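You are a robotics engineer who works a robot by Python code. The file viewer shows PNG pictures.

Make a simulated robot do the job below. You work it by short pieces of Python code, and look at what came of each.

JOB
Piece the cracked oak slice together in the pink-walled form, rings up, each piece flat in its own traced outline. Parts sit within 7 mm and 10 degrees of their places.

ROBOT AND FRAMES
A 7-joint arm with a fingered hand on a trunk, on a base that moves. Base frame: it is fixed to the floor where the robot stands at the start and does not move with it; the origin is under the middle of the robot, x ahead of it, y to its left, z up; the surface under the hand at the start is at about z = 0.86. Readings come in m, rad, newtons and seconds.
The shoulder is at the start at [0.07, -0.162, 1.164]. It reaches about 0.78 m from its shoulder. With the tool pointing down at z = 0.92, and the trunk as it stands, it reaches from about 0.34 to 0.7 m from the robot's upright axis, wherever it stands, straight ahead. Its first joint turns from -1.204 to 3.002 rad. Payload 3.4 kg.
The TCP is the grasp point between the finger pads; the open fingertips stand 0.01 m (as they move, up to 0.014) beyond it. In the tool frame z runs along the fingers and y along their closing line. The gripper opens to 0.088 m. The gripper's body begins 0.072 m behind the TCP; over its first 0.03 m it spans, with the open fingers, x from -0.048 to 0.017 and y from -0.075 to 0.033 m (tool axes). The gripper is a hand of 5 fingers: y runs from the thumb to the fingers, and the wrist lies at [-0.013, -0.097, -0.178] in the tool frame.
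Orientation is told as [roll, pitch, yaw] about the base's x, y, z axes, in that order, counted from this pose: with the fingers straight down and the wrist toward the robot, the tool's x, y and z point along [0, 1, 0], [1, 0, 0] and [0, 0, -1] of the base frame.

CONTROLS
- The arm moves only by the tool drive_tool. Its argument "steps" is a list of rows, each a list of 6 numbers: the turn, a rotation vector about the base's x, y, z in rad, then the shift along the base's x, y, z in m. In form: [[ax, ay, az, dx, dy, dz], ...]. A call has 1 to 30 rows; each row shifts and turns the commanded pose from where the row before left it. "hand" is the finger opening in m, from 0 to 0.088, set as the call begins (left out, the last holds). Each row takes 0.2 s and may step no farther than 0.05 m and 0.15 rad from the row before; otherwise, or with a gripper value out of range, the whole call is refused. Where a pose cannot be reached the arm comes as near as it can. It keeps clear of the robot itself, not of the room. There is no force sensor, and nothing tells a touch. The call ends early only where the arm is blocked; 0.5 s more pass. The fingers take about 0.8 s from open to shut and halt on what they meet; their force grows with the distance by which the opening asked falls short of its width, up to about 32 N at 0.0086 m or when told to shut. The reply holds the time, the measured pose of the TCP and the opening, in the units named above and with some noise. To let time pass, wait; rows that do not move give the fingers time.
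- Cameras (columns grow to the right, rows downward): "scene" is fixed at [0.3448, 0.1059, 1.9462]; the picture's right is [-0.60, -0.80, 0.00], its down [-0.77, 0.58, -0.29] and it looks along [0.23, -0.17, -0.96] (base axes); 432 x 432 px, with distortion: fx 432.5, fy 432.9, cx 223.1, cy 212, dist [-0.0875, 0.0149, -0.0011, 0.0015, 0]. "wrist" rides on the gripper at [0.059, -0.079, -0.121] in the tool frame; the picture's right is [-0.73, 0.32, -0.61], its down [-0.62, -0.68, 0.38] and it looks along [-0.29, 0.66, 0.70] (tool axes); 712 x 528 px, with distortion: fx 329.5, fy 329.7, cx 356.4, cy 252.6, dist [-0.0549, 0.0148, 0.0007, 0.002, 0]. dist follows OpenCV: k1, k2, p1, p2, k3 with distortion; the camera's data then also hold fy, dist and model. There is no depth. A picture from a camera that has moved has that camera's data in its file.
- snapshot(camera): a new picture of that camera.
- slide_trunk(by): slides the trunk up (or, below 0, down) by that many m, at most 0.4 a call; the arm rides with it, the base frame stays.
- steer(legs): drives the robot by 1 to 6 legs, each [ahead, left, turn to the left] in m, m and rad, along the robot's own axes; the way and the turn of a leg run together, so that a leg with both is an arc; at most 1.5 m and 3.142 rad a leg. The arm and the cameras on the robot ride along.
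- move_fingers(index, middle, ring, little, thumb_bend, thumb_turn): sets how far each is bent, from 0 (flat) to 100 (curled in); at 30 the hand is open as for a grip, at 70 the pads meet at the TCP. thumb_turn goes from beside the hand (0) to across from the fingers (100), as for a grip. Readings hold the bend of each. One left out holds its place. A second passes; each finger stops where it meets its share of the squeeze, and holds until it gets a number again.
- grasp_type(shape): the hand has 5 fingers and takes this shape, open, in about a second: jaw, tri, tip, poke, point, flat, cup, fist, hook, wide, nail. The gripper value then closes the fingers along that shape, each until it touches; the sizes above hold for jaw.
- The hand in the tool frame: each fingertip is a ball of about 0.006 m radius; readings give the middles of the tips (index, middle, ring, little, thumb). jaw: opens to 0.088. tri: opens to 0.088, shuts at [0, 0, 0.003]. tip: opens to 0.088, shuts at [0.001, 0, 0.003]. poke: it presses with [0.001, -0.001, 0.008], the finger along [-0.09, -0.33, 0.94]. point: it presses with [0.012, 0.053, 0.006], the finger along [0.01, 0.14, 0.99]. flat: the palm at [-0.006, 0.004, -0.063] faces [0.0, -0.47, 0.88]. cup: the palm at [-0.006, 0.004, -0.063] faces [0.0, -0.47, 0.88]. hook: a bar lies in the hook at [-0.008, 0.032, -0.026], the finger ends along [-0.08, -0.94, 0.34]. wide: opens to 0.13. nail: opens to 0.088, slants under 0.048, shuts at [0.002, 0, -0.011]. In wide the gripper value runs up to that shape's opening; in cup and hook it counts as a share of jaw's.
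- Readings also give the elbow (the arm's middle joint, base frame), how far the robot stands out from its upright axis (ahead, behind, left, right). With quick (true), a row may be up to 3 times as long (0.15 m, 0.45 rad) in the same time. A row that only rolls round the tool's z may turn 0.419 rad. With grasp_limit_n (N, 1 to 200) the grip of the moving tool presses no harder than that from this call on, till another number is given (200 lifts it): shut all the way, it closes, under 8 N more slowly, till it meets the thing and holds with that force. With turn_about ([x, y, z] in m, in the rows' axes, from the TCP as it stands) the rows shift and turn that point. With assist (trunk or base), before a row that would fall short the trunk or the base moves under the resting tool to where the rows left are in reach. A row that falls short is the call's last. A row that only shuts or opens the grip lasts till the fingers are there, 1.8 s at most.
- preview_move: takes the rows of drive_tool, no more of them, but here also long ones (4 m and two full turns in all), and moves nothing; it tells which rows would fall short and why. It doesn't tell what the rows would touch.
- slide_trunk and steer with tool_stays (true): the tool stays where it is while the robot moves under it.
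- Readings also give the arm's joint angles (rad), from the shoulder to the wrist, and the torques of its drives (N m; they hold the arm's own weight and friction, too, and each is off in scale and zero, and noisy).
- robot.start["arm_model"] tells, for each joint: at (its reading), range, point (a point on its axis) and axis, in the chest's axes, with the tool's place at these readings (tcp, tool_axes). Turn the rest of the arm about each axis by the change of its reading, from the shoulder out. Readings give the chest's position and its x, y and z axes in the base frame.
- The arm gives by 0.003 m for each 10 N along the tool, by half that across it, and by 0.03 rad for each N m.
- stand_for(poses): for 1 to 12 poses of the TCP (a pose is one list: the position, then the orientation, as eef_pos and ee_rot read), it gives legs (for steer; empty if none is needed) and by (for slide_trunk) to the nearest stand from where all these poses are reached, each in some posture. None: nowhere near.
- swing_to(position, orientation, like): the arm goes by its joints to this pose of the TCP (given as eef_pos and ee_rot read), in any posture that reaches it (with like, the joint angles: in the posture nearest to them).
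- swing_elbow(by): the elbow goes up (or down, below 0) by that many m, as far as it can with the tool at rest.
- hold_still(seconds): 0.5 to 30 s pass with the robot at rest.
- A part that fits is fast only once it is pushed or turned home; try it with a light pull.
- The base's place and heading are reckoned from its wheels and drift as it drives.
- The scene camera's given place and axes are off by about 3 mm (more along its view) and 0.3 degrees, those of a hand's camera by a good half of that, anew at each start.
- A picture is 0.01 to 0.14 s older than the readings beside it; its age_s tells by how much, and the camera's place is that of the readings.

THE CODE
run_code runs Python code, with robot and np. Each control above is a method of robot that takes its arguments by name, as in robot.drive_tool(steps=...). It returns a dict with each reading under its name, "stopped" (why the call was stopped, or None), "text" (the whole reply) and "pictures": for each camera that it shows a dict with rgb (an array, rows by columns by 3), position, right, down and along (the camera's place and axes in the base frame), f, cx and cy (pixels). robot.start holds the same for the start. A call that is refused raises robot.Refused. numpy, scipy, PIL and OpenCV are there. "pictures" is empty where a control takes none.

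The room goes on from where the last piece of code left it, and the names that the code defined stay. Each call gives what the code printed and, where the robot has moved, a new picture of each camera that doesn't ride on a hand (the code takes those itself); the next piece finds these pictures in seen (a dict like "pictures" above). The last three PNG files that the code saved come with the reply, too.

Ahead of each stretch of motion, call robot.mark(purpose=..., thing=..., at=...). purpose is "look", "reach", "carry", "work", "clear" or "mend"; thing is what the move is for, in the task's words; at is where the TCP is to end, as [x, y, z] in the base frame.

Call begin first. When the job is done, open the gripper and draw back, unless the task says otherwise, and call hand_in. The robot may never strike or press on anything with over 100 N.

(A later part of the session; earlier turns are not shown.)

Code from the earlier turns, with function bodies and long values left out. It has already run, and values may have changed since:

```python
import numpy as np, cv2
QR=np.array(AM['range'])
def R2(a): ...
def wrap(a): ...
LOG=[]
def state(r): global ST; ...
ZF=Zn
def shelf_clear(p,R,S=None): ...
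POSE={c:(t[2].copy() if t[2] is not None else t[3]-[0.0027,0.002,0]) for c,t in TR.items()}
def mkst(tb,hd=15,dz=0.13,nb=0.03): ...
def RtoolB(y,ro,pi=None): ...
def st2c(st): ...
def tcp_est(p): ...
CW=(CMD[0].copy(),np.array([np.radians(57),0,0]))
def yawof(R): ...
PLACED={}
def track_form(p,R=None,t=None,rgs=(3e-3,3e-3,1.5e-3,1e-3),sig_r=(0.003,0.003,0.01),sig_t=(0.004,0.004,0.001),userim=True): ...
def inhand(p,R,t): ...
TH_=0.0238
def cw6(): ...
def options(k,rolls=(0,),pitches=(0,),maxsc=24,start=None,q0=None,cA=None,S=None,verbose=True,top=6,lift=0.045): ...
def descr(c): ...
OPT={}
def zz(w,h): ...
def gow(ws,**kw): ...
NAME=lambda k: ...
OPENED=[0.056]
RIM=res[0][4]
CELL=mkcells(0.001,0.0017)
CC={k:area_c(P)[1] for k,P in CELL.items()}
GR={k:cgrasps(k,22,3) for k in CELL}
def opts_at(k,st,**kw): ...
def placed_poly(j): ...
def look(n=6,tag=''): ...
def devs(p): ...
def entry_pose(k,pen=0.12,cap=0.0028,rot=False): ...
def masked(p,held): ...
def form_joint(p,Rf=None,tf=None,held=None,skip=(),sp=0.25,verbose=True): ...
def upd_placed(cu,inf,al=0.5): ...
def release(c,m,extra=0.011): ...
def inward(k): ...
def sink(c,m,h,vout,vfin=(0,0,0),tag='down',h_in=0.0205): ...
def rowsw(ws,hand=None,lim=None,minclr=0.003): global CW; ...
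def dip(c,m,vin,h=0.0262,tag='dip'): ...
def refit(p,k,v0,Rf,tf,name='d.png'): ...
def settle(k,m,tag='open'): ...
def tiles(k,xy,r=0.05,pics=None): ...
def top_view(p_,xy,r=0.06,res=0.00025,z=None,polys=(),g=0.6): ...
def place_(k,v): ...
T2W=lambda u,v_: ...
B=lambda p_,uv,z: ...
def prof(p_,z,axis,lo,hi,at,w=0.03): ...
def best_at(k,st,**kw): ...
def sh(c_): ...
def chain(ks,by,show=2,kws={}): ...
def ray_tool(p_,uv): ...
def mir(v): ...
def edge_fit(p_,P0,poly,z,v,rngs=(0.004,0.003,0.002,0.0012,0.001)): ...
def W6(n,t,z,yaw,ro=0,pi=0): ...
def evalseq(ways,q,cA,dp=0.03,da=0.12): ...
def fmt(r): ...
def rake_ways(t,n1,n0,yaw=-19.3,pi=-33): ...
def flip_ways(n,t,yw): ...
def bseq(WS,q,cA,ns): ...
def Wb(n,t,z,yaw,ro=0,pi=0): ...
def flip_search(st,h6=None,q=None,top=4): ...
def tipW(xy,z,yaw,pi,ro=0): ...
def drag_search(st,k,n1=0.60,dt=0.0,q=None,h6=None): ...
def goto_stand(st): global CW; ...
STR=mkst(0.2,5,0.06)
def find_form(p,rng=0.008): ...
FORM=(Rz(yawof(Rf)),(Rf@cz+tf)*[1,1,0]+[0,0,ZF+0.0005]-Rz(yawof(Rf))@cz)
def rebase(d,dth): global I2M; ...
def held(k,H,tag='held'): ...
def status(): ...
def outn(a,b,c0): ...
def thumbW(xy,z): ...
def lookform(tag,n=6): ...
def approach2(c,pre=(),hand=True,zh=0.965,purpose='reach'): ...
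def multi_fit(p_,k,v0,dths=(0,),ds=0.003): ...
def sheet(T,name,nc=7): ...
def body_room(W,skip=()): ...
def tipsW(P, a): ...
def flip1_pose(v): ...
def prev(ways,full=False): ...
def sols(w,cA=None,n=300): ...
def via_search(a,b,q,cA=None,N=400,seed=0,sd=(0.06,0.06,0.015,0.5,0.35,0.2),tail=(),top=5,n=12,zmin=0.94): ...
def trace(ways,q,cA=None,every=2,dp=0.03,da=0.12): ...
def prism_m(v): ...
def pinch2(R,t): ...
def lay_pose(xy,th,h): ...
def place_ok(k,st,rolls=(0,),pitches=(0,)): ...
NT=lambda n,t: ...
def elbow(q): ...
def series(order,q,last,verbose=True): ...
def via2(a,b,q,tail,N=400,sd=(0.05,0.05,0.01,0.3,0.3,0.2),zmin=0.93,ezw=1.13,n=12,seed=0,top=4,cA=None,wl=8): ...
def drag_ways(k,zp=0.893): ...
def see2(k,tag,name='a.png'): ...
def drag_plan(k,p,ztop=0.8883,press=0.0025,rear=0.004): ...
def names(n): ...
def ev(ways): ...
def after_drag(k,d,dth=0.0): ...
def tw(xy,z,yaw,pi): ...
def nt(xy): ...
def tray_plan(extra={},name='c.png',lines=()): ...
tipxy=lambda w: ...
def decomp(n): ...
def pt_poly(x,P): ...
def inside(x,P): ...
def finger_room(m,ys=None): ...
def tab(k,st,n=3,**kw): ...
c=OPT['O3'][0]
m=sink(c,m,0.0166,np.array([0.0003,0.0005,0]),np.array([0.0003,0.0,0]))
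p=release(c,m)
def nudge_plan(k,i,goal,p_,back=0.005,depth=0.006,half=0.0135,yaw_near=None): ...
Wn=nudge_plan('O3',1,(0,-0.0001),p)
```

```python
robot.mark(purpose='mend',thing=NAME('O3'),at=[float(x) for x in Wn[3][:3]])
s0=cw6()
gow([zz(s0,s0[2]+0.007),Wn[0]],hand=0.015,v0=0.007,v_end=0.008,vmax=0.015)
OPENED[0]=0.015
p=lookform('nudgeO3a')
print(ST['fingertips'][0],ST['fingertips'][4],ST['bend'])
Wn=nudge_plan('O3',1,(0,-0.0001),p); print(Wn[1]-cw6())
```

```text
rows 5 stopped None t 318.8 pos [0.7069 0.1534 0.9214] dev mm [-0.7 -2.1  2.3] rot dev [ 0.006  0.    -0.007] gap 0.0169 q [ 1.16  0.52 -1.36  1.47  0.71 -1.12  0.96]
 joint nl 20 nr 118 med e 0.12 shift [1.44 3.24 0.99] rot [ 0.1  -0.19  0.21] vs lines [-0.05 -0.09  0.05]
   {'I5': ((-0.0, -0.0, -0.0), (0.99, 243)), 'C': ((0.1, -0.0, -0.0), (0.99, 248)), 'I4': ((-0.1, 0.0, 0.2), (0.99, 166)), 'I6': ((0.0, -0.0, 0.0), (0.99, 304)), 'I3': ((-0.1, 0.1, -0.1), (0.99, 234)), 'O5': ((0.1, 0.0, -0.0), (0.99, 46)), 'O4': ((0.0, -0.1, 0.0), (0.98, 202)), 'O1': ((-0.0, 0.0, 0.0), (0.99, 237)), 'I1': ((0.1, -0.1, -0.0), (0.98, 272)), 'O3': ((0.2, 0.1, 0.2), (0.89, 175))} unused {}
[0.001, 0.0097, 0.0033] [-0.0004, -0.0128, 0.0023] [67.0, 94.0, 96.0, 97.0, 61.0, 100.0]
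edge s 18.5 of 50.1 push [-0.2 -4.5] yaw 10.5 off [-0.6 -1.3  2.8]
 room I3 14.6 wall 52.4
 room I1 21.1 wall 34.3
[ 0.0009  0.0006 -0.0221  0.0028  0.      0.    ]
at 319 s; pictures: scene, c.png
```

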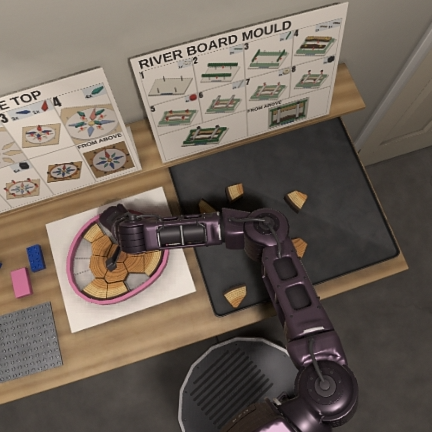

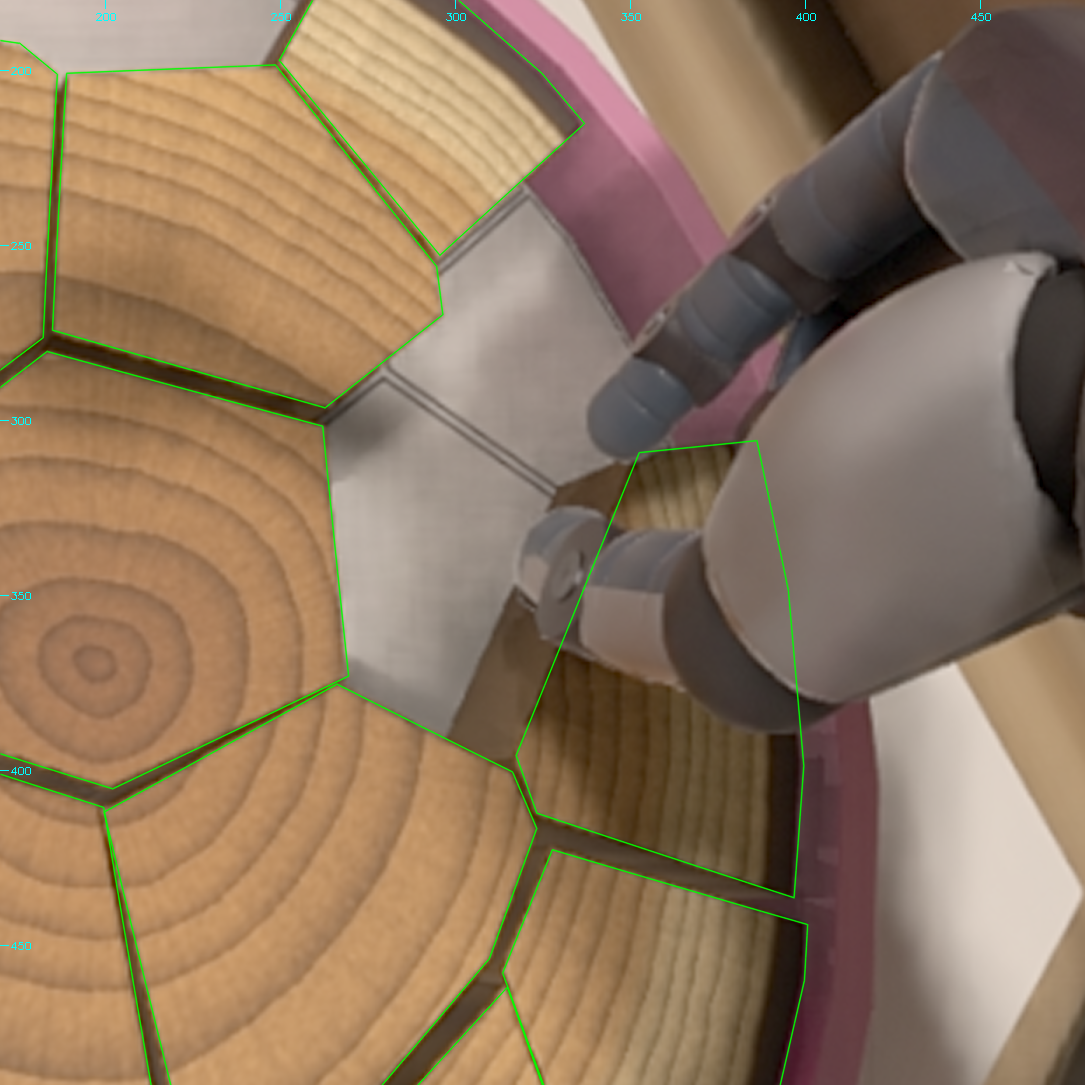

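```python
Wn=nudge_plan('O3',1,(0,-0.0001),p,depth=0.005)
s0=cw6()
rowsw([zz(Wn[1],s0[2]-0.005),zz(Wn[1],s0[2]-0.014),Wn[1],(Wn[1]+Wn[2])/2,Wn[2],(Wn[2]+Wn[3])/2,Wn[3]])
p=look(6,'nudgedO3')
Rf,tf,fi=track_form(p); Rf,tf,cu,inf=form_joint(p,Rf,tf,skip=('O3',)); upd_placed(cu,inf); p['F']=(Rf,tf); p['placed']=list(PLACED)
refit(p,'O3',np.r_[CC['O3']+[0,0.0005],0.0],Rf,tf)
print(devs(p),ST['fingertips'][0],ST['fingertips'][4])
```

```text
edge s 18.5 of 50.1 push [-0.2 -4.5] yaw 10.5 off [-0.6 -1.3  2.8]
 room I3 14.6 wall 52.4
 room I1 21.1 wall 34.3
rows 7 stopped None t 320.7 pos [0.7092 0.1454 0.9004] dev mm [-0.  -1.3  2.5] gap 0.0128 q [ 1.13  0.53 -1.36  1.44  0.68 -1.07  0.95]
 joint nl 18 nr 106 med e 0.14 shift [ 1.07  2.47 -0.04] rot [ 0.1  -0.16  0.09] vs lines [-0.07 -0.05  0.  ]
   {'I5': ((0.0, -0.0, -0.0), (0.98, 176)), 'C': ((0.0, -0.0, -0.0), (0.98, 248)), 'I4': ((-0.1, 0.0, 0.2), (0.99, 161)), 'I6': ((-0.0, 0.0, 0.0), (0.99, 289)), 'I3': ((-0.1, 0.0, -0.1), (0.99, 233)), 'O5': ((0.0, -0.0, -0.0), (0.98, 42)), 'O4': ((0.0, -0.1, 0.0), (0.97, 198)), 'O1': ((0.0, 0.0, 0.0), (0.99, 237)), 'I1': ((0.1, -0.0, -0.0), (0.98, 271))} unused {}
 flat fit {'ncc': 0.87, 'nt': 129, 'ne': 40, 'et': 0.044, 'ee': 0.11}
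 piece vs cell mm [0.77 1.27 0.05] deg [-0.03 -0.01  1.7 ]
 free fit {'ncc': 0.87, 'nt': 130, 'ne': 40, 'et': 0.026, 'ee': 0.112}
 piece vs cell mm [0.65 1.38 0.22] deg [-0.24  0.04  1.5 ]
 lies at [0.77 1.27] deg 1.70 {'I3': 3.0, 'O4': 2.2, 'W': 1.7}
[-1.1 -1.3  1.8] [0.001, 0.0133, 0.0041] [0.0003, -0.0153, 0.003]
at 321 s; pictures: scene, d.png
```

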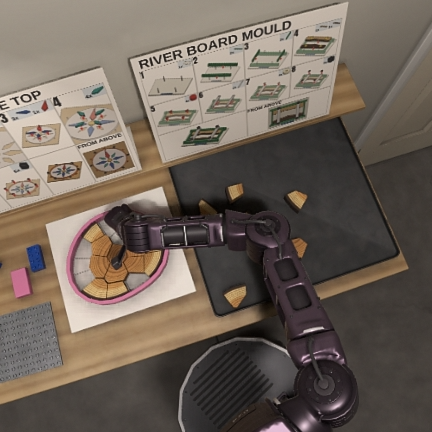

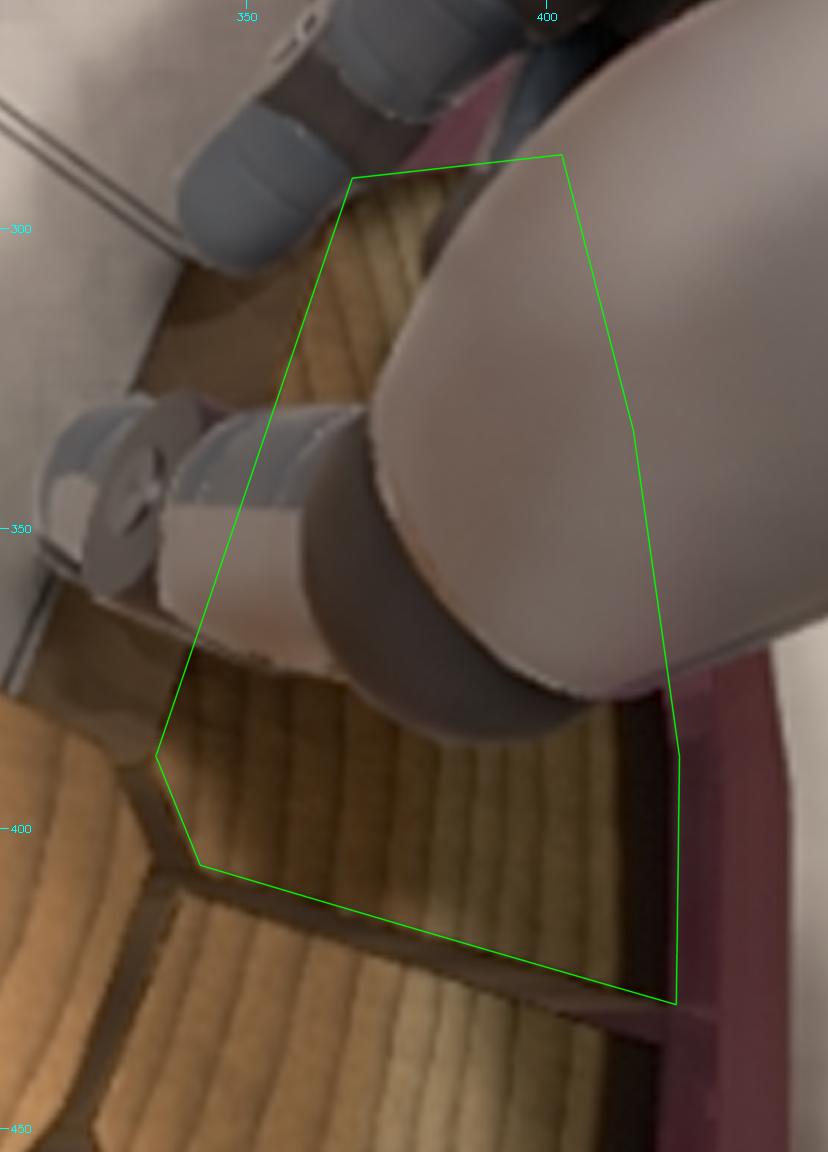

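```python
s0=cw6(); w=s0+np.array([-0.0006,-0.0016,0,np.radians(-3),0,0])
rowsw([(s0+w)/2,w])
def recheck(k,v0,tag):
    p=look(6,tag)
    Rf,tf,fi=track_form(p); Rf,tf,cu,inf=form_joint(p,Rf,tf,skip=(k,)); upd_placed(cu,inf); p['F']=(Rf,tf); p['placed']=list(PLACED)
    refit(p,k,v0,Rf,tf); return p
p=recheck('O3',np.r_[CC['O3']+[0.0003,0.0],0.0],'nudgedO3b')
for k in ['I2','O2']: entry_pose(k)
```

```text
rows 2 stopped None t 321.4 pos [0.7081 0.1423 0.9009] dev mm [-0.5 -2.8  3. ] gap 0.0128 q [ 1.12  0.53 -1.36  1.44  0.66 -1.1   1.  ]
 joint nl 15 nr 111 med e 0.15 shift [1.31 1.5  0.15] rot [ 0.18 -0.13  0.17] vs lines [-0.06 -0.23 -0.02]
   {'I5': ((-0.0, -0.0, -0.0), (0.98, 163)), 'C': ((0.0, -0.0, -0.0), (0.98, 248)), 'I4': ((-0.0, -0.0, 0.1), (0.99, 149)), 'I6': ((-0.0, 0.0, 0.0), (0.99, 273)), 'I3': ((-0.0, -0.0, -0.0), (0.99, 233)), 'O5': ((-0.0, -0.0, -0.0), (0.98, 46)), 'O4': ((0.0, -0.1, -0.0), (0.97, 206)), 'O1': ((0.0, 0.0, 0.0), (0.99, 237)), 'I1': ((0.1, -0.0, -0.0), (0.98, 270))} unused {}
 flat fit {'ncc': 0.87, 'nt': 114, 'ne': 37, 'et': 0.034, 'ee': 0.083}
 piece vs cell mm [ 1.06 -0.71  0.03] deg [-0.01 -0.    0.42]
 free fit {'ncc': 0.86, 'nt': 115, 'ne': 37, 'et': 0.03, 'ee': 0.071}
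 piece vs cell mm [ 1.02 -0.66  0.1 ] deg [-0.13  0.    0.31]
 lies at [ 1.06 -0.71] deg 0.42 {'I3': 4.1, 'O4': 2.1, 'W': 0.4}
 entry I2 [1.36 0.09 0.  ] {'C': 3.2, 'I1': 2.5, 'I3': 2.6, 'O3': 2.6}
 entry O2 [-0.23  0.54  0.01] {'I1': 2.0, 'O1': 2.7, 'O3': 2.0, 'W': 2.0}
at 321 s; pictures: scene, d.png
```

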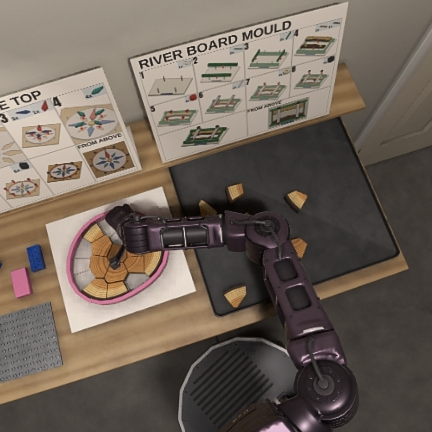

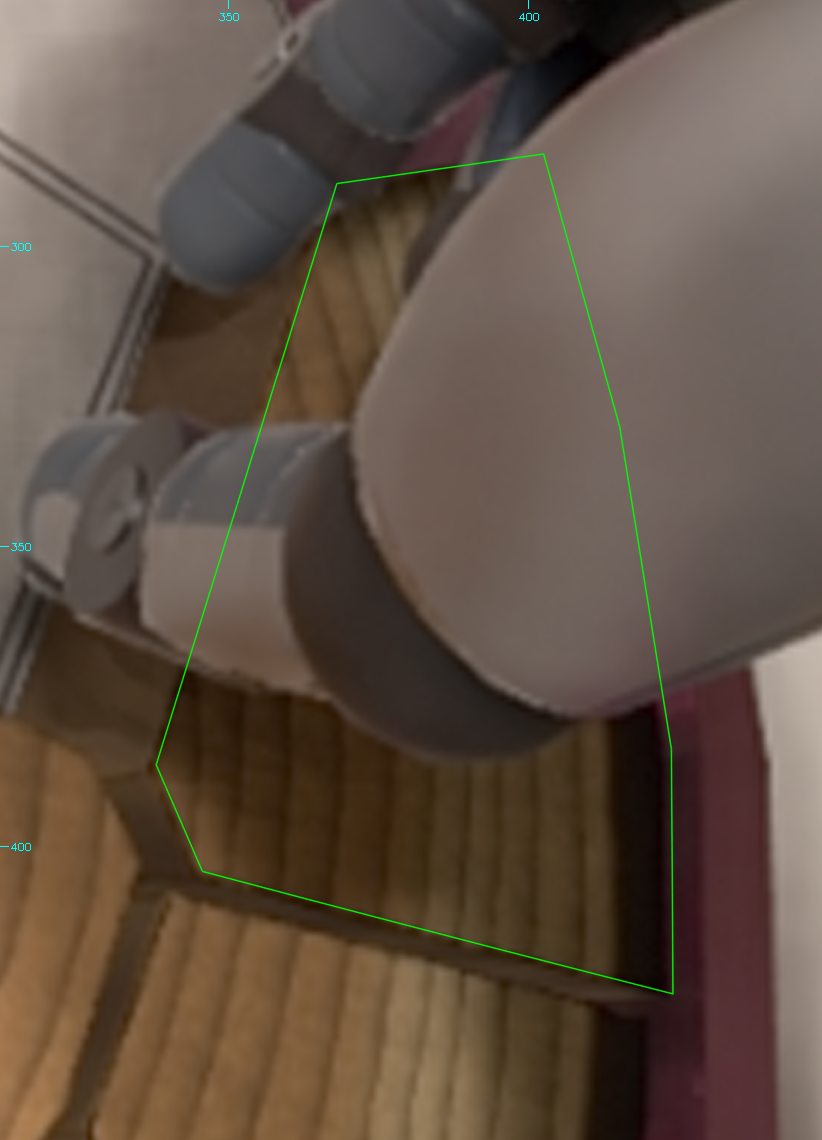

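```python
n_=Wn[4]; s0=cw6(); b0=s0+np.r_[n_*0.004,0.002,0,0,0]; b1=zz(b0,s0[2]+0.024)
OPT['O7']=options('O7',start=b1,pitches=(0,),top=8)
print([(int(g['a']),int(g['dev']),round(g['s']*1e3),int(g['w']*1e3),''.join(sorted(g['bl']))) for g in sorted(GR['O7'],key=lambda g:g['a']) if g['sc']<26])
print(CELL['O7']-CC['O7'],CC['O7'])
v=entry_pose('O7'); v=entry_pose('O7',rot=True)
c=OPT['O7'][0]; d=np.array([np.cos(c['wb'][3]),np.sin(c['wb'][3])])
decomp('plan_view')
```

```text
O7  ok  pick   16 place  -90 ro   0 pi   0 bu 1 dev  8 sc 13 s  7 w 53 drop 2 clr  21 mar 0.05 trav  6.2 err   0   0 cost 29.0 ['O6', 'O8', 'W']
O7  ok  pick   85 place  -21 ro   0 pi   0 bu 1 dev 17 sc 17 s  0 w 36 drop 2 clr   8 mar 0.05 trav  8.6 err   0   0 cost 35.3 ['I4', 'W']
[(-174, 19, 8, 39, 'I5W'), (-171, 16, 7, 39, 'I5W'), (-168, 17, 6, 40, 'I5W'), (-165, 15, 3, 41, 'I5W'), (-162, 18, 3, 41, 'I5W'), (-159, 21, 2, 42, 'I5W'), (-102, 20, 1, 53, 'O6O8W'), (-99, 17, 2, 53, 'O6O8'), (-96, 14, 4, 53, 'O6O8'), (-93, 11, 5, 53, 'O6O8'), (-90, 8, 7, 53, 'O6O8W'), (-87, 8, 7, 53, 'O6O8W'), (-84, 11, 7, 53, 'I4O6O8W'), (-27, 21, 0, 36, 'I4W'), (-24, 18, 0, 36, 'I4W'), (-21, 17, 0, 36, 'I4W'), (-18, 20, 0, 36, 'I4W'), (6, 19, 8, 39, 'I5W'), (9, 16, 7, 39, 'I5W'), (12, 17, 6, 40, 'I5W'), (15, 15, 3, 41, 'I5W'), (18, 18, 3, 41, 'I5W'), (21, 21, 2, 42, 'I5W'), (78, 20, 1, 53, 'O6O8W'), (81, 17, 2, 53, 'O6O8'), (84, 14, 4, 53, 'O6O8'), (87, 11, 5, 53, 'O6O8'), (90, 8, 7, 53, 'O6O8W'), (93, 8, 7, 53, 'O6O8W'), (96, 11, 7, 53, 'I4O6O8W'), (153, 21, 0, 36, 'I4W'), (156, 18, 0, 36, 'I4W'), (159, 17, 0, 36, 'I4W'), (162, 20, 0, 36, 'I4W')]
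[[-0.0173 -0.03  ]
 [ 0.0014 -0.0273]
 [ 0.0259  0.0033]
 [ 0.0164  0.0229]
 [-0.015   0.0258]
 [-0.0155  0.023 ]
 [-0.0178 -0.0009]
 [-0.018  -0.0258]] [0.5827 0.1882]
 entry O7 [0.02 0.46 0.  ] {'I4': 1.7, 'I5': 1.8, 'O6': 3.1, 'O8': 3.6, 'W': 1.6}
 entry O7 [ 0.01  0.46 -0.09] {'I4': 1.7, 'I5': 1.8, 'O6': 3.1, 'O8': 3.6, 'W': 1.7}
## plan_view ('polys', 'circles', 'name', 'box', 'res') ((), 'a.png', (0.55, 0.79, 0.05, 0.33), 0.00025)
U=box; x0=U0; x1=U1; y0=U2; y1=U3; o=np.full((int(((x1-x0)/res)),int(((y1-y0)/res)),3),255,np.uint8); MAKE_FUNCTION; SET_FUNCTION_ATTRIBUTE; f=<lam>; L182:; for in polys; U=it; P=U0; col=U1; cv2.polylines(o,[f(np.asarray(P))],True,col,1,cv2.LINE_AA,3); goto L182 <polys>; L328:; polys; L336:; for in circles; U=it; c_=U0; r_=U1; col=U2; MAKE_FUNCTION; o(tuple,<lam>(f(np.asarray(c_)[None])[0]()),int(((r_/res)*8)),col,1,cv2.LINE_AA,3); goto L336 <cv2.circle>; L558:; cv2.circle; Image.fromarray(o).save(name); return None
at 321 s; pictures: none, as the robot has not moved
```

```python
for ro in (-8,0,8):
    o=options('O7',start=b1,rolls=(ro,),verbose=False)
    for c_ in o:
        if c_['ok'] and c_['wb'][3]<-1: descr(c_)
c=OPT['O7'][0]; print(c['mid']-CC['O7'],c['q2'],QR)
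for st,nm in [(mkst(0.16,10,0.06),'a'),(mkst(0.2,15,0.06),'b'),(mkst(0.2,5,0.10),'c')]:
    print(nm,[ (int(np.degrees(c_['wb'][3]).round()),round(c_['mar'],2)) for c_ in opts_at('O7',st) if c_['ok']])
```

```text
O7  ok  pick   16 place  -90 ro   0 pi   0 bu 1 dev  8 sc 13 s  7 w 53 drop 2 clr  21 mar 0.05 trav  6.2 err   0   0 cost 29.0 ['O6', 'O8', 'W']
O7  ok  pick   16 place  -90 ro   0 pi   0 bu 0 dev  8 sc 13 s  7 w 53 drop 2 clr  33 mar 0.05 trav  6.4 err   0   0 cost 29.1 ['O6', 'O8', 'W']
O7  ok  pick   19 place  -87 ro   0 pi   0 bu 1 dev  8 sc 15 s  7 w 53 drop 2 clr  21 mar 0.05 trav  6.3 err   0   0 cost 31.7 ['O6', 'O8', 'W']
O7  ok  pick   19 place  -87 ro   0 pi   0 bu 0 dev  8 sc 15 s  7 w 53 drop 2 clr  33 mar 0.05 trav  6.5 err   0   0 cost 31.8 ['O6', 'O8', 'W']
O7  ok  pick   22 place  -84 ro   0 pi   0 bu 1 dev 11 sc 21 s  7 w 53 drop 2 clr  20 mar 0.05 trav  6.4 err   0   0 cost 37.5 ['I4', 'O6', 'O8', 'W']
O7  ok  pick   22 place  -84 ro   0 pi   0 bu 0 dev 11 sc 21 s  7 w 53 drop 2 clr  33 mar 0.05 trav  6.5 err   0   0 cost 37.6 ['I4', 'O6', 'O8', 'W']
[-0.0063 -0.0017] [ 1.7433 -0.1583 -2.5156  1.3047  1.9417 -1.353   2.889 ] [[-1.1519  2.9671]
 [-0.4014  2.5656]
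 [-2.5656  2.5656]
 [ 0.0349  2.5133]
 [-2.8623  2.8623]
 [-1.4137  1.4137]
 [-3.002   3.002 ]]
a [(-21, np.float64(0.05)), (-21, np.float64(0.05)), (-24, np.float64(0.05)), (-24, np.float64(0.05)), (-27, np.float64(0.05)), (-27, np.float64(0.05))]
b [(-21, np.float64(0.05)), (-21, np.float64(0.05)), (-24, np.float64(0.05)), (-24, np.float64(0.05)), (-27, np.float64(0.05)), (-27, np.float64(0.05))]
c [(-90, np.float64(0.05)), (-90, np.float64(0.05)), (-87, np.float64(0.05)), (-87, np.float64(0.05)), (-21, np.float64(0.05)), (-21, np.float64(0.05)), (-24, np.float64(0.05)), (-24, np.float64(0.05)), (-84, np.float64(0.05)), (-84, np.float64(0.05)), (-27, np.float64(0.05)), (-27, np.float64(0.05))]
at 321 s; pictures: none, as the robot has not moved
```

```python
for q in LOG:
    if q['tag'].startswith('hover') and 'piece' in q:
        k,R,t=q['piece']; Hh=inhand(q,R,t); Rf,tf=q['F']
        ft=np.array(q['r']['fingertips'])
        Rl=Hh[0]; com=Hh[1]+Rl@np.array([0,0,-TH_/2])
        d=ft[0]-ft[4]; d/=np.linalg.norm(d)
        # pinch direction in piece frame
        dp=Rl.T@d; a=np.degrees(np.arctan2(dp[1],dp[0]))
        g=min(GR[k],key=lambda g:abs(wrap(np.radians(g['a']-a))))
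        nz=Rl[:,2]
        print(q['tag'].ljust(10),'com in tool',(com*1e3).round(1),'sag about y %.1f about x %.1f'%(np.degrees(np.arcsin(nz[0])),np.degrees(np.arcsin(nz[1]))),'a %d'%a,'g dev',int(g['dev']),'s',round(g['s']*1e3),'gap',q['r']['finger_gap'],'w %.4f'%g['w'])
```

```text
hoverO5    com in tool [ 2.1 -0.8  5.2] sag about y 1.4 about x -1.8 a 150 g dev 1 s 0 gap 0.0322 w 0.0332
hoverO6    com in tool [ 3.2 -1.5  7.1] sag about y 2.4 about x 0.7 a 47 g dev 8 s -4 gap 0.0379 w 0.0430
hoverO8    com in tool [ 0.9 -1.5  8.2] sag about y -1.5 about x -1.2 a -23 g dev 6 s 0 gap 0.0316 w 0.0364
hoverO4    com in tool [-5.2  3.6  8.1] sag about y -1.1 about x -0.7 a -81 g dev 0 s -6 gap 0.041 w 0.0469
hoverO1    com in tool [-1.1 -0.6  6.8] sag about y -0.1 about x 0.1 a 1 g dev 8 s 0 gap 0.0353 w 0.0400
hoverI1    com in tool [9.8 7.8 7.6] sag about y 8.6 about x 0.2 a 72 g dev 11 s -6 gap 0.0467 w 0.0491
hoverO3    com in tool [ 0.1 -3.2  5.9] sag about y 0.0 about x 0.7 a 35 g dev 15 s 0 gap 0.0562 w 0.0613
at 321 s; pictures: none, as the robot has not moved
```

```python
import time
GR0={k:list(v) for k,v in GR.items()}
def gpick(k,a): return dict(min(GR0[k],key=lambda g:abs(g['a']-a)))
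g7=gpick('O7',-90); g7['mid']=g7['mid']+np.array([0.0023,0]); g7['s']=0.0047
print(g7)
for k in ['O12','O11','O10','I2','O2']:
    print(k,[(int(g['a']),int(g['dev']),round(g['s']*1e3),int(g['w']*1e3),''.join(sorted(g['bl']))) for g in sorted(GR0[k],key=lambda g:g['a']) if g['sc']<22 and -135<=g['a']<=135], np.degrees(POSE[k][2]).round())
decomp('opts_at'); decomp('mkst'); decomp('home')
t0=time.time()
GR['O7']=[g7]; o=opts_at('O7',STR,rolls=(-5,0,5),pitches=(0,)); print(time.time()-t0,[(c_['roll'],c_['ok'],round(c_['e2']*1e3,1)) for c_ in o]); GR['O7']=GR0['O7']
```

```text
{'k': 'O7', 'sc': np.float64(13.139181270793777), 'a': -90, 'dev': np.float64(8.239181270793788), 's': 0.0047, 'b1': array([0.5766, 0.1538]), 'b2': array([0.5763, 0.2193]), 'm': np.float64(0.008083461279775796), 'mid': array([0.5787, 0.1865]), 'w': np.float64(0.053462420928543586), 'bl': {'O6', 'O8', 'W'}}
O12 [(-135, 16, 0, 42, 'I1W'), (-132, 13, 3, 44, 'I1W'), (-129, 10, 2, 44, 'I1W'), (-126, 11, 1, 43, 'I1W'), (-123, 14, 0, 43, 'I1W'), (-120, 17, 0, 43, 'I1W'), (-117, 20, 0, 44, 'I1W'), (-57, 20, 0, 44, 'O1O11'), (-54, 17, 0, 44, 'O1O11'), (-51, 19, 0, 44, 'O1O11'), (42, 19, 0, 42, 'I1W'), (45, 16, 0, 42, 'I1W'), (48, 13, 3, 44, 'I1W'), (51, 10, 2, 44, 'I1W'), (54, 11, 1, 43, 'I1W'), (57, 14, 0, 43, 'I1W'), (60, 17, 0, 43, 'I1W'), (63, 20, 0, 44, 'I1W'), (123, 20, 0, 44, 'O1O11'), (126, 17, 0, 44, 'O1O11'), (129, 19, 0, 44, 'O1O11')] 58.0
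O11 [(-135, 10, -2, 45, 'I6W'), (-132, 7, -1, 44, 'I6W'), (-129, 4, 0, 44, 'I6W'), (-126, 4, 0, 44, 'I6W'), (-123, 7, 0, 44, 'I6W'), (-120, 10, 0, 44, 'I6W'), (-117, 13, 0, 45, 'I6W'), (-114, 16, 0, 45, 'I6W'), (-111, 19, 0, 46, 'I6W'), (-39, 21, 0, 33, 'O10O12'), (-36, 18, 0, 33, 'O10O12'), (-33, 15, 0, 33, 'O10O12'), (-30, 12, 0, 33, 'O10O12'), (-27, 9, 0, 33, 'O10O12'), (-24, 12, 0, 33, 'O10O12'), (-21, 15, 0, 33, 'O10O12'), (-18, 18, 0, 33, 'O10O12'), (-15, 21, 0, 33, 'O10O12'), (39, 16, -4, 45, 'I6W'), (42, 13, -4, 45, 'I6W'), (45, 10, -2, 45, 'I6W'), (48, 7, -1, 44, 'I6W'), (51, 4, 0, 44, 'I6W'), (54, 4, 0, 44, 'I6W'), (57, 7, 0, 44, 'I6W'), (60, 10, 0, 44, 'I6W'), (63, 13, 0, 45, 'I6W'), (66, 16, 0, 45, 'I6W'), (69, 19, 0, 46, 'I6W')] 18.0
O10 [(-111, 19, -1, 49, 'I6W'), (-108, 16, -1, 49, 'I6W'), (-105, 14, 0, 48, 'I6W'), (-102, 11, 0, 47, 'I6W'), (-99, 8, 0, 47, 'I6W'), (-96, 5, 0, 47, 'I6W'), (-93, 2, 0, 47, 'I6W'), (-90, 1, 0, 47, 'I6W'), (-87, 4, 0, 47, 'I6W'), (-84, 7, 0, 47, 'I6W'), (-81, 10, 0, 47, 'I6W'), (-78, 13, 0, 48, 'I6W'), (-75, 16, 2, 48, 'I6W'), (-72, 19, 3, 49, 'I6W'), (-12, 20, 0, 40, 'O11O9'), (-9, 17, 0, 40, 'O11O9'), (-6, 14, 0, 40, 'O11O9'), (-3, 14, 0, 40, 'O11O9'), (0, 17, 0, 40, 'O11O9'), (3, 20, 0, 40, 'O11O9'), (69, 19, -1, 49, 'I6W'), (72, 16, -1, 49, 'I6W'), (75, 14, 0, 48, 'I6W'), (78, 11, 0, 47, 'I6W'), (81, 8, 0, 47, 'I6W'), (84, 5, 0, 47, 'I6W'), (87, 2, 0, 47, 'I6W'), (90, 1, 0, 47, 'I6W'), (93, 4, 0, 47, 'I6W'), (96, 7, 0, 47, 'I6W'), (99, 10, 0, 47, 'I6W'), (102, 13, 0, 48, 'I6W'), (105, 16, 2, 48, 'I6W'), (108, 19, 3, 49, 'I6W')] 180.0
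I2 [(-99, 20, 0, 45, 'I1O3'), (-96, 17, -1, 44, 'I1O3'), (-93, 14, -2, 44, 'I1O3'), (-90, 11, -3, 43, 'I1O3'), (-87, 9, -4, 43, 'I1O3'), (-84, 12, -6, 42, 'I1O3'), (-81, 15, -7, 42, 'I1O3'), (-63, 20, 1, 41, 'CO3'), (-60, 18, 0, 41, 'CO3'), (-57, 21, 0, 42, 'CO3'), (0, 12, -6, 49, 'I3O2'), (3, 9, -5, 49, 'I3O2'), (6, 6, -4, 49, 'I3O2'), (9, 3, -3, 49, 'I3O2'), (12, 0, -1, 49, 'I3O2'), (15, 3, 0, 49, 'I3O2'), (18, 6, 0, 49, 'I3O2'), (21, 9, 0, 49, 'I3O2'), (24, 12, 0, 49, 'I3O2'), (27, 15, 0, 50, 'I3O2'), (30, 18, 0, 51, 'I3O2'), (33, 21, 0, 51, 'I3O2'), (81, 20, 0, 45, 'I1O3'), (84, 17, -1, 44, 'I1O3'), (87, 14, -2, 44, 'I1O3'), (90, 11, -3, 43, 'I1O3'), (93, 9, -4, 43, 'I1O3'), (96, 12, -6, 42, 'I1O3'), (99, 15, -7, 42, 'I1O3'), (117, 20, 1, 41, 'CO3'), (120, 18, 0, 41, 'CO3'), (123, 21, 0, 42, 'CO3')] -163.0
O2 [(-114, 21, -1, 51, 'O1O3'), (-111, 18, 0, 50, 'O1O3'), (-108, 20, 0, 50, 'O1O3'), (-9, 20, 0, 40, 'I2W'), (-6, 17, 0, 40, 'I2W'), (-3, 14, 0, 40, 'I2W'), (0, 17, 0, 40, 'I2W'), (3, 8, 9, 45, 'I2W'), (6, 9, 8, 45, 'I2W'), (9, 12, 7, 45, 'I2W'), (12, 15, 5, 45, 'I2W'), (15, 18, 4, 45, 'I2W'), (66, 21, -1, 51, 'O1O3'), (69, 18, 0, 50, 'O1O3'), (72, 20, 0, 50, 'O1O3')] 5.0
## opts_at ('k', 'st') None
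U=home(st); h=U0; q=U1; U=st2c(st); c_=U0; A_=U1; BUILD_CONST_KEY_MAP; DICT_MERGE; CALL_FUNCTION_EX; return kw
## mkst ('tb', 'hd', 'dz', 'nb') (15, 0.13, 0.03)
b=((nb*NV)+(tb*TV)); return (b[0],b[1],np.radians(hd),dz)
## home ('st',) None
U=st2c(st); c=U0; A=U1; p=(c+(A@[]+(0.5, -0.16, 0))); p[2]=0.96; y=(st[2]+0.3); U=ik(((p-c)@A)[None],(A.T@Rtool(y))[None],QH[None],60); q=U0; e=U1; _=U2; return (np.r_[(p,y,0)],q[0])
0.23606562614440918 [(0, np.True_, np.float64(0.9)), (0, np.True_, np.float64(0.9)), (5, np.False_, np.float64(6.6)), (5, np.False_, np.float64(6.6)), (-5, np.False_, np.float64(10.3)), (-5, np.False_, np.float64(10.3))]
at 321 s; pictures: none, as the robot has not moved
```

```python
def sub(k,As): return [gpick(k,a) for a in As]
CANDG={'O7':[g7],'O12':sub('O12',[-54,51,54,-129,-126]),'O11':sub('O11',[51,54,-27]),'O10':sub('O10',[87,90,96,99,-90,-84]),'I2':sub('I2',[87,90,12,15]),'O2':sub('O2',[-3,6,9])}
def okset(k,st,**kw):
    GR[k]=CANDG[k]
    try: o=opts_at(k,st,**kw)
    finally: GR[k]=GR0[k]
    return o
t0=time.time(); RS={}
for tb in (0.15,0.22,0.29,0.36,0.43,0.50):
    for hd in (-50,-35,-20,-5,10):
        for dz in (0.05,0.11):
            st=mkst(tb,hd,dz)
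            o=okset('O7',st,rolls=(-5,0,5))
            RS[(tb,hd,dz)]=sorted({c_['roll'] for c_ in o if c_['ok']})
print(time.time()-t0)
for k_,v_ in RS.items():
    if v_: print(k_,v_)
```

```text
10.101793050765991
(0.22, -5, 0.05) [0, 5]
(0.22, -5, 0.11) [0, 5]
(0.22, 10, 0.11) [-5]
(0.29, -5, 0.05) [-5, 0]
(0.29, -5, 0.11) [-5, 0]
(0.29, 10, 0.05) [-5]
(0.36, -20, 0.05) [-5, 0]
(0.36, -20, 0.11) [-5, 0]
(0.36, -5, 0.05) [-5]
(0.36, -5, 0.11) [-5]
(0.43, -35, 0.05) [-5, 0, 5]
(0.43, -35, 0.11) [-5, 0, 5]
(0.43, -20, 0.05) [-5, 0]
(0.43, -20, 0.11) [-5, 0]
(0.43, -5, 0.05) [-5]
(0.43, -5, 0.11) [-5]
(0.5, -35, 0.05) [-5, 0]
(0.5, -35, 0.11) [-5]
(0.5, -20, 0.05) [-5, 0]
(0.5, -20, 0.11) [-5, 0]
at 321 s; pictures: none, as the robot has not moved
```

```python
t0=time.time(); TB2={}
for tb in (0.22,0.29,0.36,0.43,0.50):
    for hd in (-35,-20,-5,10):
        st=mkst(tb,hd,0.10)
        row={}
        for k in ['O7','O12','O11','O10','I2','O2']:
            o=okset(k,st)
            d_={}
            for c_ in o:
                if c_['ok']:
                    a=int(np.degrees(c_['wb'][3]).round()); d_[a]=max(d_.get(a,0),c_['mar'])
            row[k]=d_
        TB2[(tb,hd)]=row
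        print(tb,hd,' | '.join(k+' '+','.join('%d(%.0f)'%(a,m_*100) for a,m_ in d_.items()) for k,d_ in row.items()))
print(time.time()-t0)
```

```text
0.22 -35 O7  | O12  | O11  | O10  | I2  | O2 
0.22 -20 O7  | O12  | O11  | O10  | I2  | O2 
0.22 -5 O7 -90(5) | O12  | O11 51(26),-27(6) | O10 87(5) | I2  | O2 
0.22 10 O7  | O12 -54(5) | O11 51(30),-27(5) | O10  | I2  | O2 
0.29 -35 O7  | O12  | O11  | O10  | I2  | O2 
0.29 -20 O7  | O12  | O11  | O10  | I2  | O2 9(5)
0.29 -5 O7 -90(5) | O12 -54(5) | O11 -27(5) | O10 90(5),96(5) | I2  | O2 
0.29 10 O7  | O12 -54(5) | O11 -27(5),51(16) | O10  | I2 87(10) | O2 
0.36 -35 O7  | O12  | O11  | O10  | I2  | O2 -3(6)
0.36 -20 O7 -90(5) | O12  | O11 -27(7) | O10 99(5) | I2  | O2 6(11),-3(8),9(13)
0.36 -5 O7  | O12 -54(5) | O11 -27(5) | O10 90(5),87(5),96(5),99(5) | I2 87(16) | O2 9(5)
0.36 10 O7  | O12  | O11 -27(5) | O10  | I2 87(30) | O2 
0.43 -35 O7 -90(5) | O12  | O11 -27(15) | O10 87(5) | I2  | O2 -3(31),6(29),9(29)
0.43 -20 O7 -90(5) | O12  | O11 -27(9) | O10 90(5),96(5),99(5) | I2  | O2 -3(22),6(25),9(27)
0.43 -5 O7  | O12  | O11 -27(5) | O10 90(5),87(5),96(5),99(5) | I2 87(21) | O2 6(12),-3(9),9(15)
0.43 10 O7  | O12  | O11 -27(5) | O10 90(7),87(5),96(14),99(17) | I2 87(22) | O2 6(13),-3(11),9(14)
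0.5 -35 O7  | O12  | O11  | O10 90(5),87(5),96(5) | I2  | O2 -3(48),6(46),9(45)
0.5 -20 O7 -90(5) | O12  | O11 -27(16) | O10 90(5),87(5),96(11),99(14) | I2  | O2 6(44),-3(41),9(44)
0.5 -5 O7  | O12  | O11 -27(9) | O10 90(11),87(8),96(18),99(22) | I2 87(13) | O2 -3(25),6(28),9(25)
0.5 10 O7  | O12  | O11  | O10 90(25),87(22),96(32),99(36) | I2  | O2 6(15),-3(13),9(16)
31.14277195930481
at 321 s; pictures: none, as the robot has not moved
```

```python
def rob(k,st):
    o=okset(k,st,rolls=(-4,0,4),pitches=(-4,0,4))
    d_={}
    for c_ in o:
        if c_['ok']:
            a=int(np.degrees(c_['wb'][3]).round()); d_.setdefault(a,set()).add((c_['roll'],c_['pitch']))
    return ','.join('%d:%d%s'%(a,len(s),'' if (0,0) in s else 'x') for a,s in sorted(d_.items()))
CANDG['O12']=sub('O12',[-54]); CANDG['O11']=sub('O11',[51,-27]); CANDG['O10']=sub('O10',[90,96]); CANDG['I2']=sub('I2',[87,90]); CANDG['O2']=sub('O2',[-3,9])
t0=time.time()
for tb in (0.22,0.255,0.29,0.32):
    for hd in (-10,-5,0,5):
        for dz in (0.06,0.12):
            st=mkst(tb,hd,dz)
            print(tb,hd,dz,' | '.join(k+' '+rob(k,st) for k in ['O7','O12','O11']))
print(time.time()-t0)
```

```text
0.22 -10 0.06 O7 -90:1x | O12  | O11 -27:2x,51:5
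0.22 -10 0.12 O7 -90:1x | O12  | O11 51:2x
0.22 -5 0.06 O7 -90:5 | O12  | O11 -27:8,51:5
0.22 -5 0.12 O7 -90:4x | O12  | O11 -27:3x,51:5
0.22 0 0.06 O7 -90:5 | O12  | O11 -27:9,51:5
0.22 0 0.12 O7 -90:3 | O12  | O11 -27:9,51:5
0.22 5 0.06 O7 -90:3 | O12 -54:6 | O11 -27:9,51:5
0.22 5 0.12 O7 -90:4 | O12  | O11 -27:9,51:4
0.255 -10 0.06 O7 -90:6 | O12  | O11 -27:9,51:5
0.255 -10 0.12 O7 -90:5 | O12  | O11 -27:6,51:2x
0.255 -5 0.06 O7 -90:6 | O12 -54:3x | O11 -27:9,51:5
0.255 -5 0.12 O7 -90:4 | O12  | O11 -27:9,51:4x
0.255 0 0.06 O7 -90:4 | O12 -54:8 | O11 -27:9,51:5
0.255 0 0.12 O7 -90:4 | O12 -54:2x | O11 -27:9,51:4
0.255 5 0.06 O7 -90:2x | O12 -54:9 | O11 -27:9,51:5
0.255 5 0.12 O7 -90:2x | O12 -54:2x | O11 -27:9,51:4
0.29 -10 0.06 O7 -90:7 | O12 -54:5 | O11 -27:9,51:5
0.29 -10 0.12 O7 -90:4 | O12  | O11 -27:9
0.29 -5 0.06 O7 -90:5 | O12 -54:9 | O11 -27:9,51:5
0.29 -5 0.12 O7 -90:5 | O12 -54:6 | O11 -27:9,51:2x
0.29 0 0.06 O7 -90:2x | O12 -54:9 | O11 -27:9,51:5
0.29 0 0.12 O7 -90:2x | O12 -54:6 | O11 -27:9,51:3x
0.29 5 0.06 O7 -90:2x | O12 -54:9 | O11 -27:9,51:5
0.29 5 0.12 O7 -90:2x | O12 -54:1x | O11 -27:9,51:4
0.32 -10 0.06 O7 -90:6 | O12 -54:9 | O11 -27:9,51:2x
0.32 -10 0.12 O7 -90:5 | O12 -54:6 | O11 -27:9
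0.32 -5 0.06 O7 -90:4x | O12 -54:9 | O11 -27:9,51:4x
0.32 -5 0.12 O7 -90:3x | O12 -54:9 | O11 -27:9
0.32 0 0.06 O7 -90:3x | O12 -54:9 | O11 -27:9,51:5
0.32 0 0.12 O7 -90:3x | O12 -54:6 | O11 -27:9,51:1x
0.32 5 0.06 O7 -90:1x | O12 -54:9 | O11 -27:9,51:5
0.32 5 0.12 O7  | O12  | O11 -27:9,51:2x
20.8877375125885
at 321 s; pictures: none, as the robot has not moved
```

```python
for n in ['goto_stand','find_form','rebase','st2c']: decomp(n)
SA=mkst(0.29,-8,0.06)
print(SA,ST['robot x, y, heading'],ST['chest position'],st2c(SA)[0],ST['stands out'])
print(' | '.join(k+' '+rob(k,SA) for k in ['O7','O12','O11']))
def ride(w,st,n=8):
    x0=np.array(ST['robot x, y, heading']); out=[]
    for s in np.linspace(0,1,n):
        b=x0+(np.array(st[:3])-x0)*s; dth=b[2]-x0[2]
        out.append(np.r_[b[:2]+R2(dth)@(w[:2]-x0[:2]),w[2],w[3]+dth,w[4:]])
    return np.array(out)
wu=np.r_[0.675,0.15,0.95,np.radians(22),0,0]
Wr=ride(wu,SA); print(Wr[[0,-1]],shelf_clear(Wr[:,:3],RtoolB(*Wr[:,3:].T)).round(3))
```

```text
## goto_stand ('st',) None
U=stand(); x=U0; y=U1; h=U2; _=U3; th=wrap((st[2]-h)); d=(R2(-h)@(np.array(st[:2])-[x,y])); IF_FALSE (abs(th) bool(>) 0.0001) goto L268; goto L270 <((th/2)/np.sin((th/2)))>; L268:; L270:; al=(((th/2)/np.sin((th/2)))*1); w=cw6(); r=state(robot.steer(legs=[[float(al[0]),float(al[1]),float(th)]])); U=stand(); x2=U0; y2=U1; h2=U2; _=U3; pr=np.r_[(((R2((h2-h))@(w[:2]-[x,y]))+[x2,y2]),w[2],((w[3]+h2)-h),w[4:])]; CW=w2(pr); U=pose(); xx=U0; R=U1; print('stopped',r['stopped'],'t',r['time'],'stand',np.round(stand(),4),'want',np.round(st,4),'tcp',xx,'dev',((xx-pr[:3])*1000.0).round(1),rv((R@Rw(CW[1]).T))); return r
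## find_form ('p', 'rng') (0.008,)
best=None; L60:; for in np.arange(-rng,(rng+1e-06),0.004); dx=it; L120:; for in np.arange(-rng,(rng+1e-06),0.004); dy=it; U=track_form(p,FORM[0].copy(),(FORM[1]+[dx,dy,0]),sig_t=(0.02, 0.02, 0.0015),sig_r=(0.003, 0.003, 0.03)); R=U0; t=U1; fi=U2; IF_TRUE fi['er'] goto L278; fi['er']; L278:; sc=(((fi['nl']*2)+fi['nr'])-(300*1)); IF_NONE best goto L314; IF_TRUE (sc bool(>) best[0]) goto L314; goto L120 <np.arange(-rng,(rng+1e-06),0.004)>; L314:; best=(sc,R,t,fi); goto L120 <np.arange(-rng,(rng+1e-06),0.004)>; L326:; np.arange(-rng,(rng+1e-06),0.004); goto L60 <np.arange(-rng,(rng+1e-06),0.004)>; L334:; np.arange(-rng,(rng+1e-06),0.004); print(best[3]); return (best[1],best[2]); PUSH_EXC_INFO; CHECK_EXC_MATCH; IF_FALSE Exception goto L426; e=?; POP_EXCEPT; e=None; DELETE_FAST; goto L120; e=None; DELETE_FAST; RERAISE; L426:; RERAISE; POP_EXCEPT; RERAISE
## rebase ('d', 'dth') None
MAKE_FUNCTION; SET_FUNCTION_ATTRIBUTE; f=<lam>; L32:; for in POSE; k=it; IF_TRUE (k CONTAINS_OP1 PLACED) goto L62; goto L32 <POSE>; L62:; POSE[k]=f(POSE[k]); goto L32 <POSE>; L110:; POSE; I2M=f(I2M); return None
## st2c ('st',) None
return (np.array([st[0],st[1],(1.164+st[3])]),Rz(st[2]))
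(np.float64(0.12416320243433157), np.float64(0.2637868441777398), np.float64(-0.13962634015954636), 0.06) [0.0957, 0.1768, 0.095] [0.0956, 0.1767, 1.2264] [0.1242 0.2638 1.224 ] [0.644, 0.261, 0.261, 0.365]
O7 -90:5 | O12 -54:6 | O11 -27:9,51:5
[[0.675  0.15   0.95   0.384  0.     0.    ]
 [0.6814 0.103  0.95   0.1493 0.     0.    ]] [0.06  0.056 0.052 0.049 0.046 0.044 0.043 0.043]
at 321 s; pictures: none, as the robot has not moved
```

```python
for cand in [(0.30,-8),(0.305,-9),(0.295,-7)]:
    print(cand,' | '.join(k+' '+rob(k,mkst(*cand,0.0624)) for k in ['O7','O12','O11']))
SA=mkst(0.30,-8,0.0624)
wu=np.r_[0.69,0.155,0.95,np.radians(18),0,0]
Wr=ride(wu,SA); cl=shelf_clear(Wr[:,:3],RtoolB(*Wr[:,3:].T)).min(); print(cl); assert cl>0.02
robot.mark(purpose='clear',thing=NAME('O3'),at=[float(x) for x in wu[:3]])
gow([b0,b1,wu],v0=0.004,blend=0.004,hand=0.066)
OPENED[0]=0.066
p0=lookform('beforeA',6)
robot.mark(purpose='reach',thing=NAME('O7'),at=[float(POSE['O7'][0]),float(POSE['O7'][1]),0.884])
goto_stand(SA)
p=look(6,'standA')
Rn,tn=find_form(p)
print(Rn@np.r_[CC['C'],ZF]+tn-(FORM[0]@np.r_[CC['C'],ZF]+FORM[1]), np.degrees(yawof(Rn)-yawof(FORM[0])))
print(p0['F'][0]@np.r_[CC['C'],ZF]+p0['F'][1]-(FORM[0]@np.r_[CC['C'],ZF]+FORM[1]), np.degrees(yawof(p0['F'][0])-yawof(FORM[0])))
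```

```text
(0.3, -8) O7 -90:5 | O12 -54:9 | O11 -27:9,51:4x
(0.305, -9) O7 -90:6 | O12 -54:8 | O11 -27:9,51:4x
(0.295, -7) O7 -90:5 | O12 -54:9 | O11 -27:9,51:5
0.029982585596013866
rows 6 stopped None t 323.0 pos [0.6887 0.1535 0.9527] dev mm [-1.3 -1.5  2.7] rot dev [ 0.004 -0.002 -0.007] gap 0.0651 q [ 1.2   0.6  -1.35  1.6   0.8  -1.13  0.86]
 joint nl 29 nr 149 med e 0.09 shift [1.45 1.66 1.97] rot [ 0.06 -0.02  0.09] vs lines [ 0.   -0.02  0.03]
   {'I5': ((0.0, 1.4, -1.6), (0.99, 285)), 'C': ((0.8, 0.7, -0.3), (0.99, 248)), 'I6': ((-0.0, -0.1, 0.0), (0.99, 305)), 'O9': ((-0.0, -0.1, 0.0), (0.99, 183)), 'O5': ((0.1, -0.1, 0.0), (0.99, 157)), 'O8': ((-0.0, -0.0, -0.0), (0.99, 52)), 'O4': ((0.1, -0.0, 0.0), (0.98, 197)), 'O1': ((-0.0, -0.0, 0.0), (0.99, 237)), 'I1': ((-0.1, -0.1, 0.0), (0.99, 271)), 'O3': ((0.1, -0.1, -0.2), (0.97, 158))} unused {'I4': (0.64, 54), 'I3': (0.35, 7), 'O6': (0.52, 13)}
  !! moved I5 [ 0.   1.4 -1.6]
  !! moved C [ 0.8  0.7 -0.3]
stopped None t 324.6 stand [ 0.1257  0.2775 -0.134   0.0631] want [ 0.1275  0.2732 -0.1396  0.0624] tcp [0.7012 0.1174 0.9523] dev [ 1.7 -4.   2.3] [ 0.06  0.   -0.47]
{'nl': 19, 'nr': 161, 'el': 0.014, 'er': 0.114, 'shift': array([1.85, 5.22, 0.19]), 'rot': array([ 0.03, -0.09,  0.31])}
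[-0.0004  0.0033 -0.0003] 0.1505955600429396
[-0.0008 -0.0003  0.0015] -0.0735438608848832
at 325 s; pictures: scene, c.png
```

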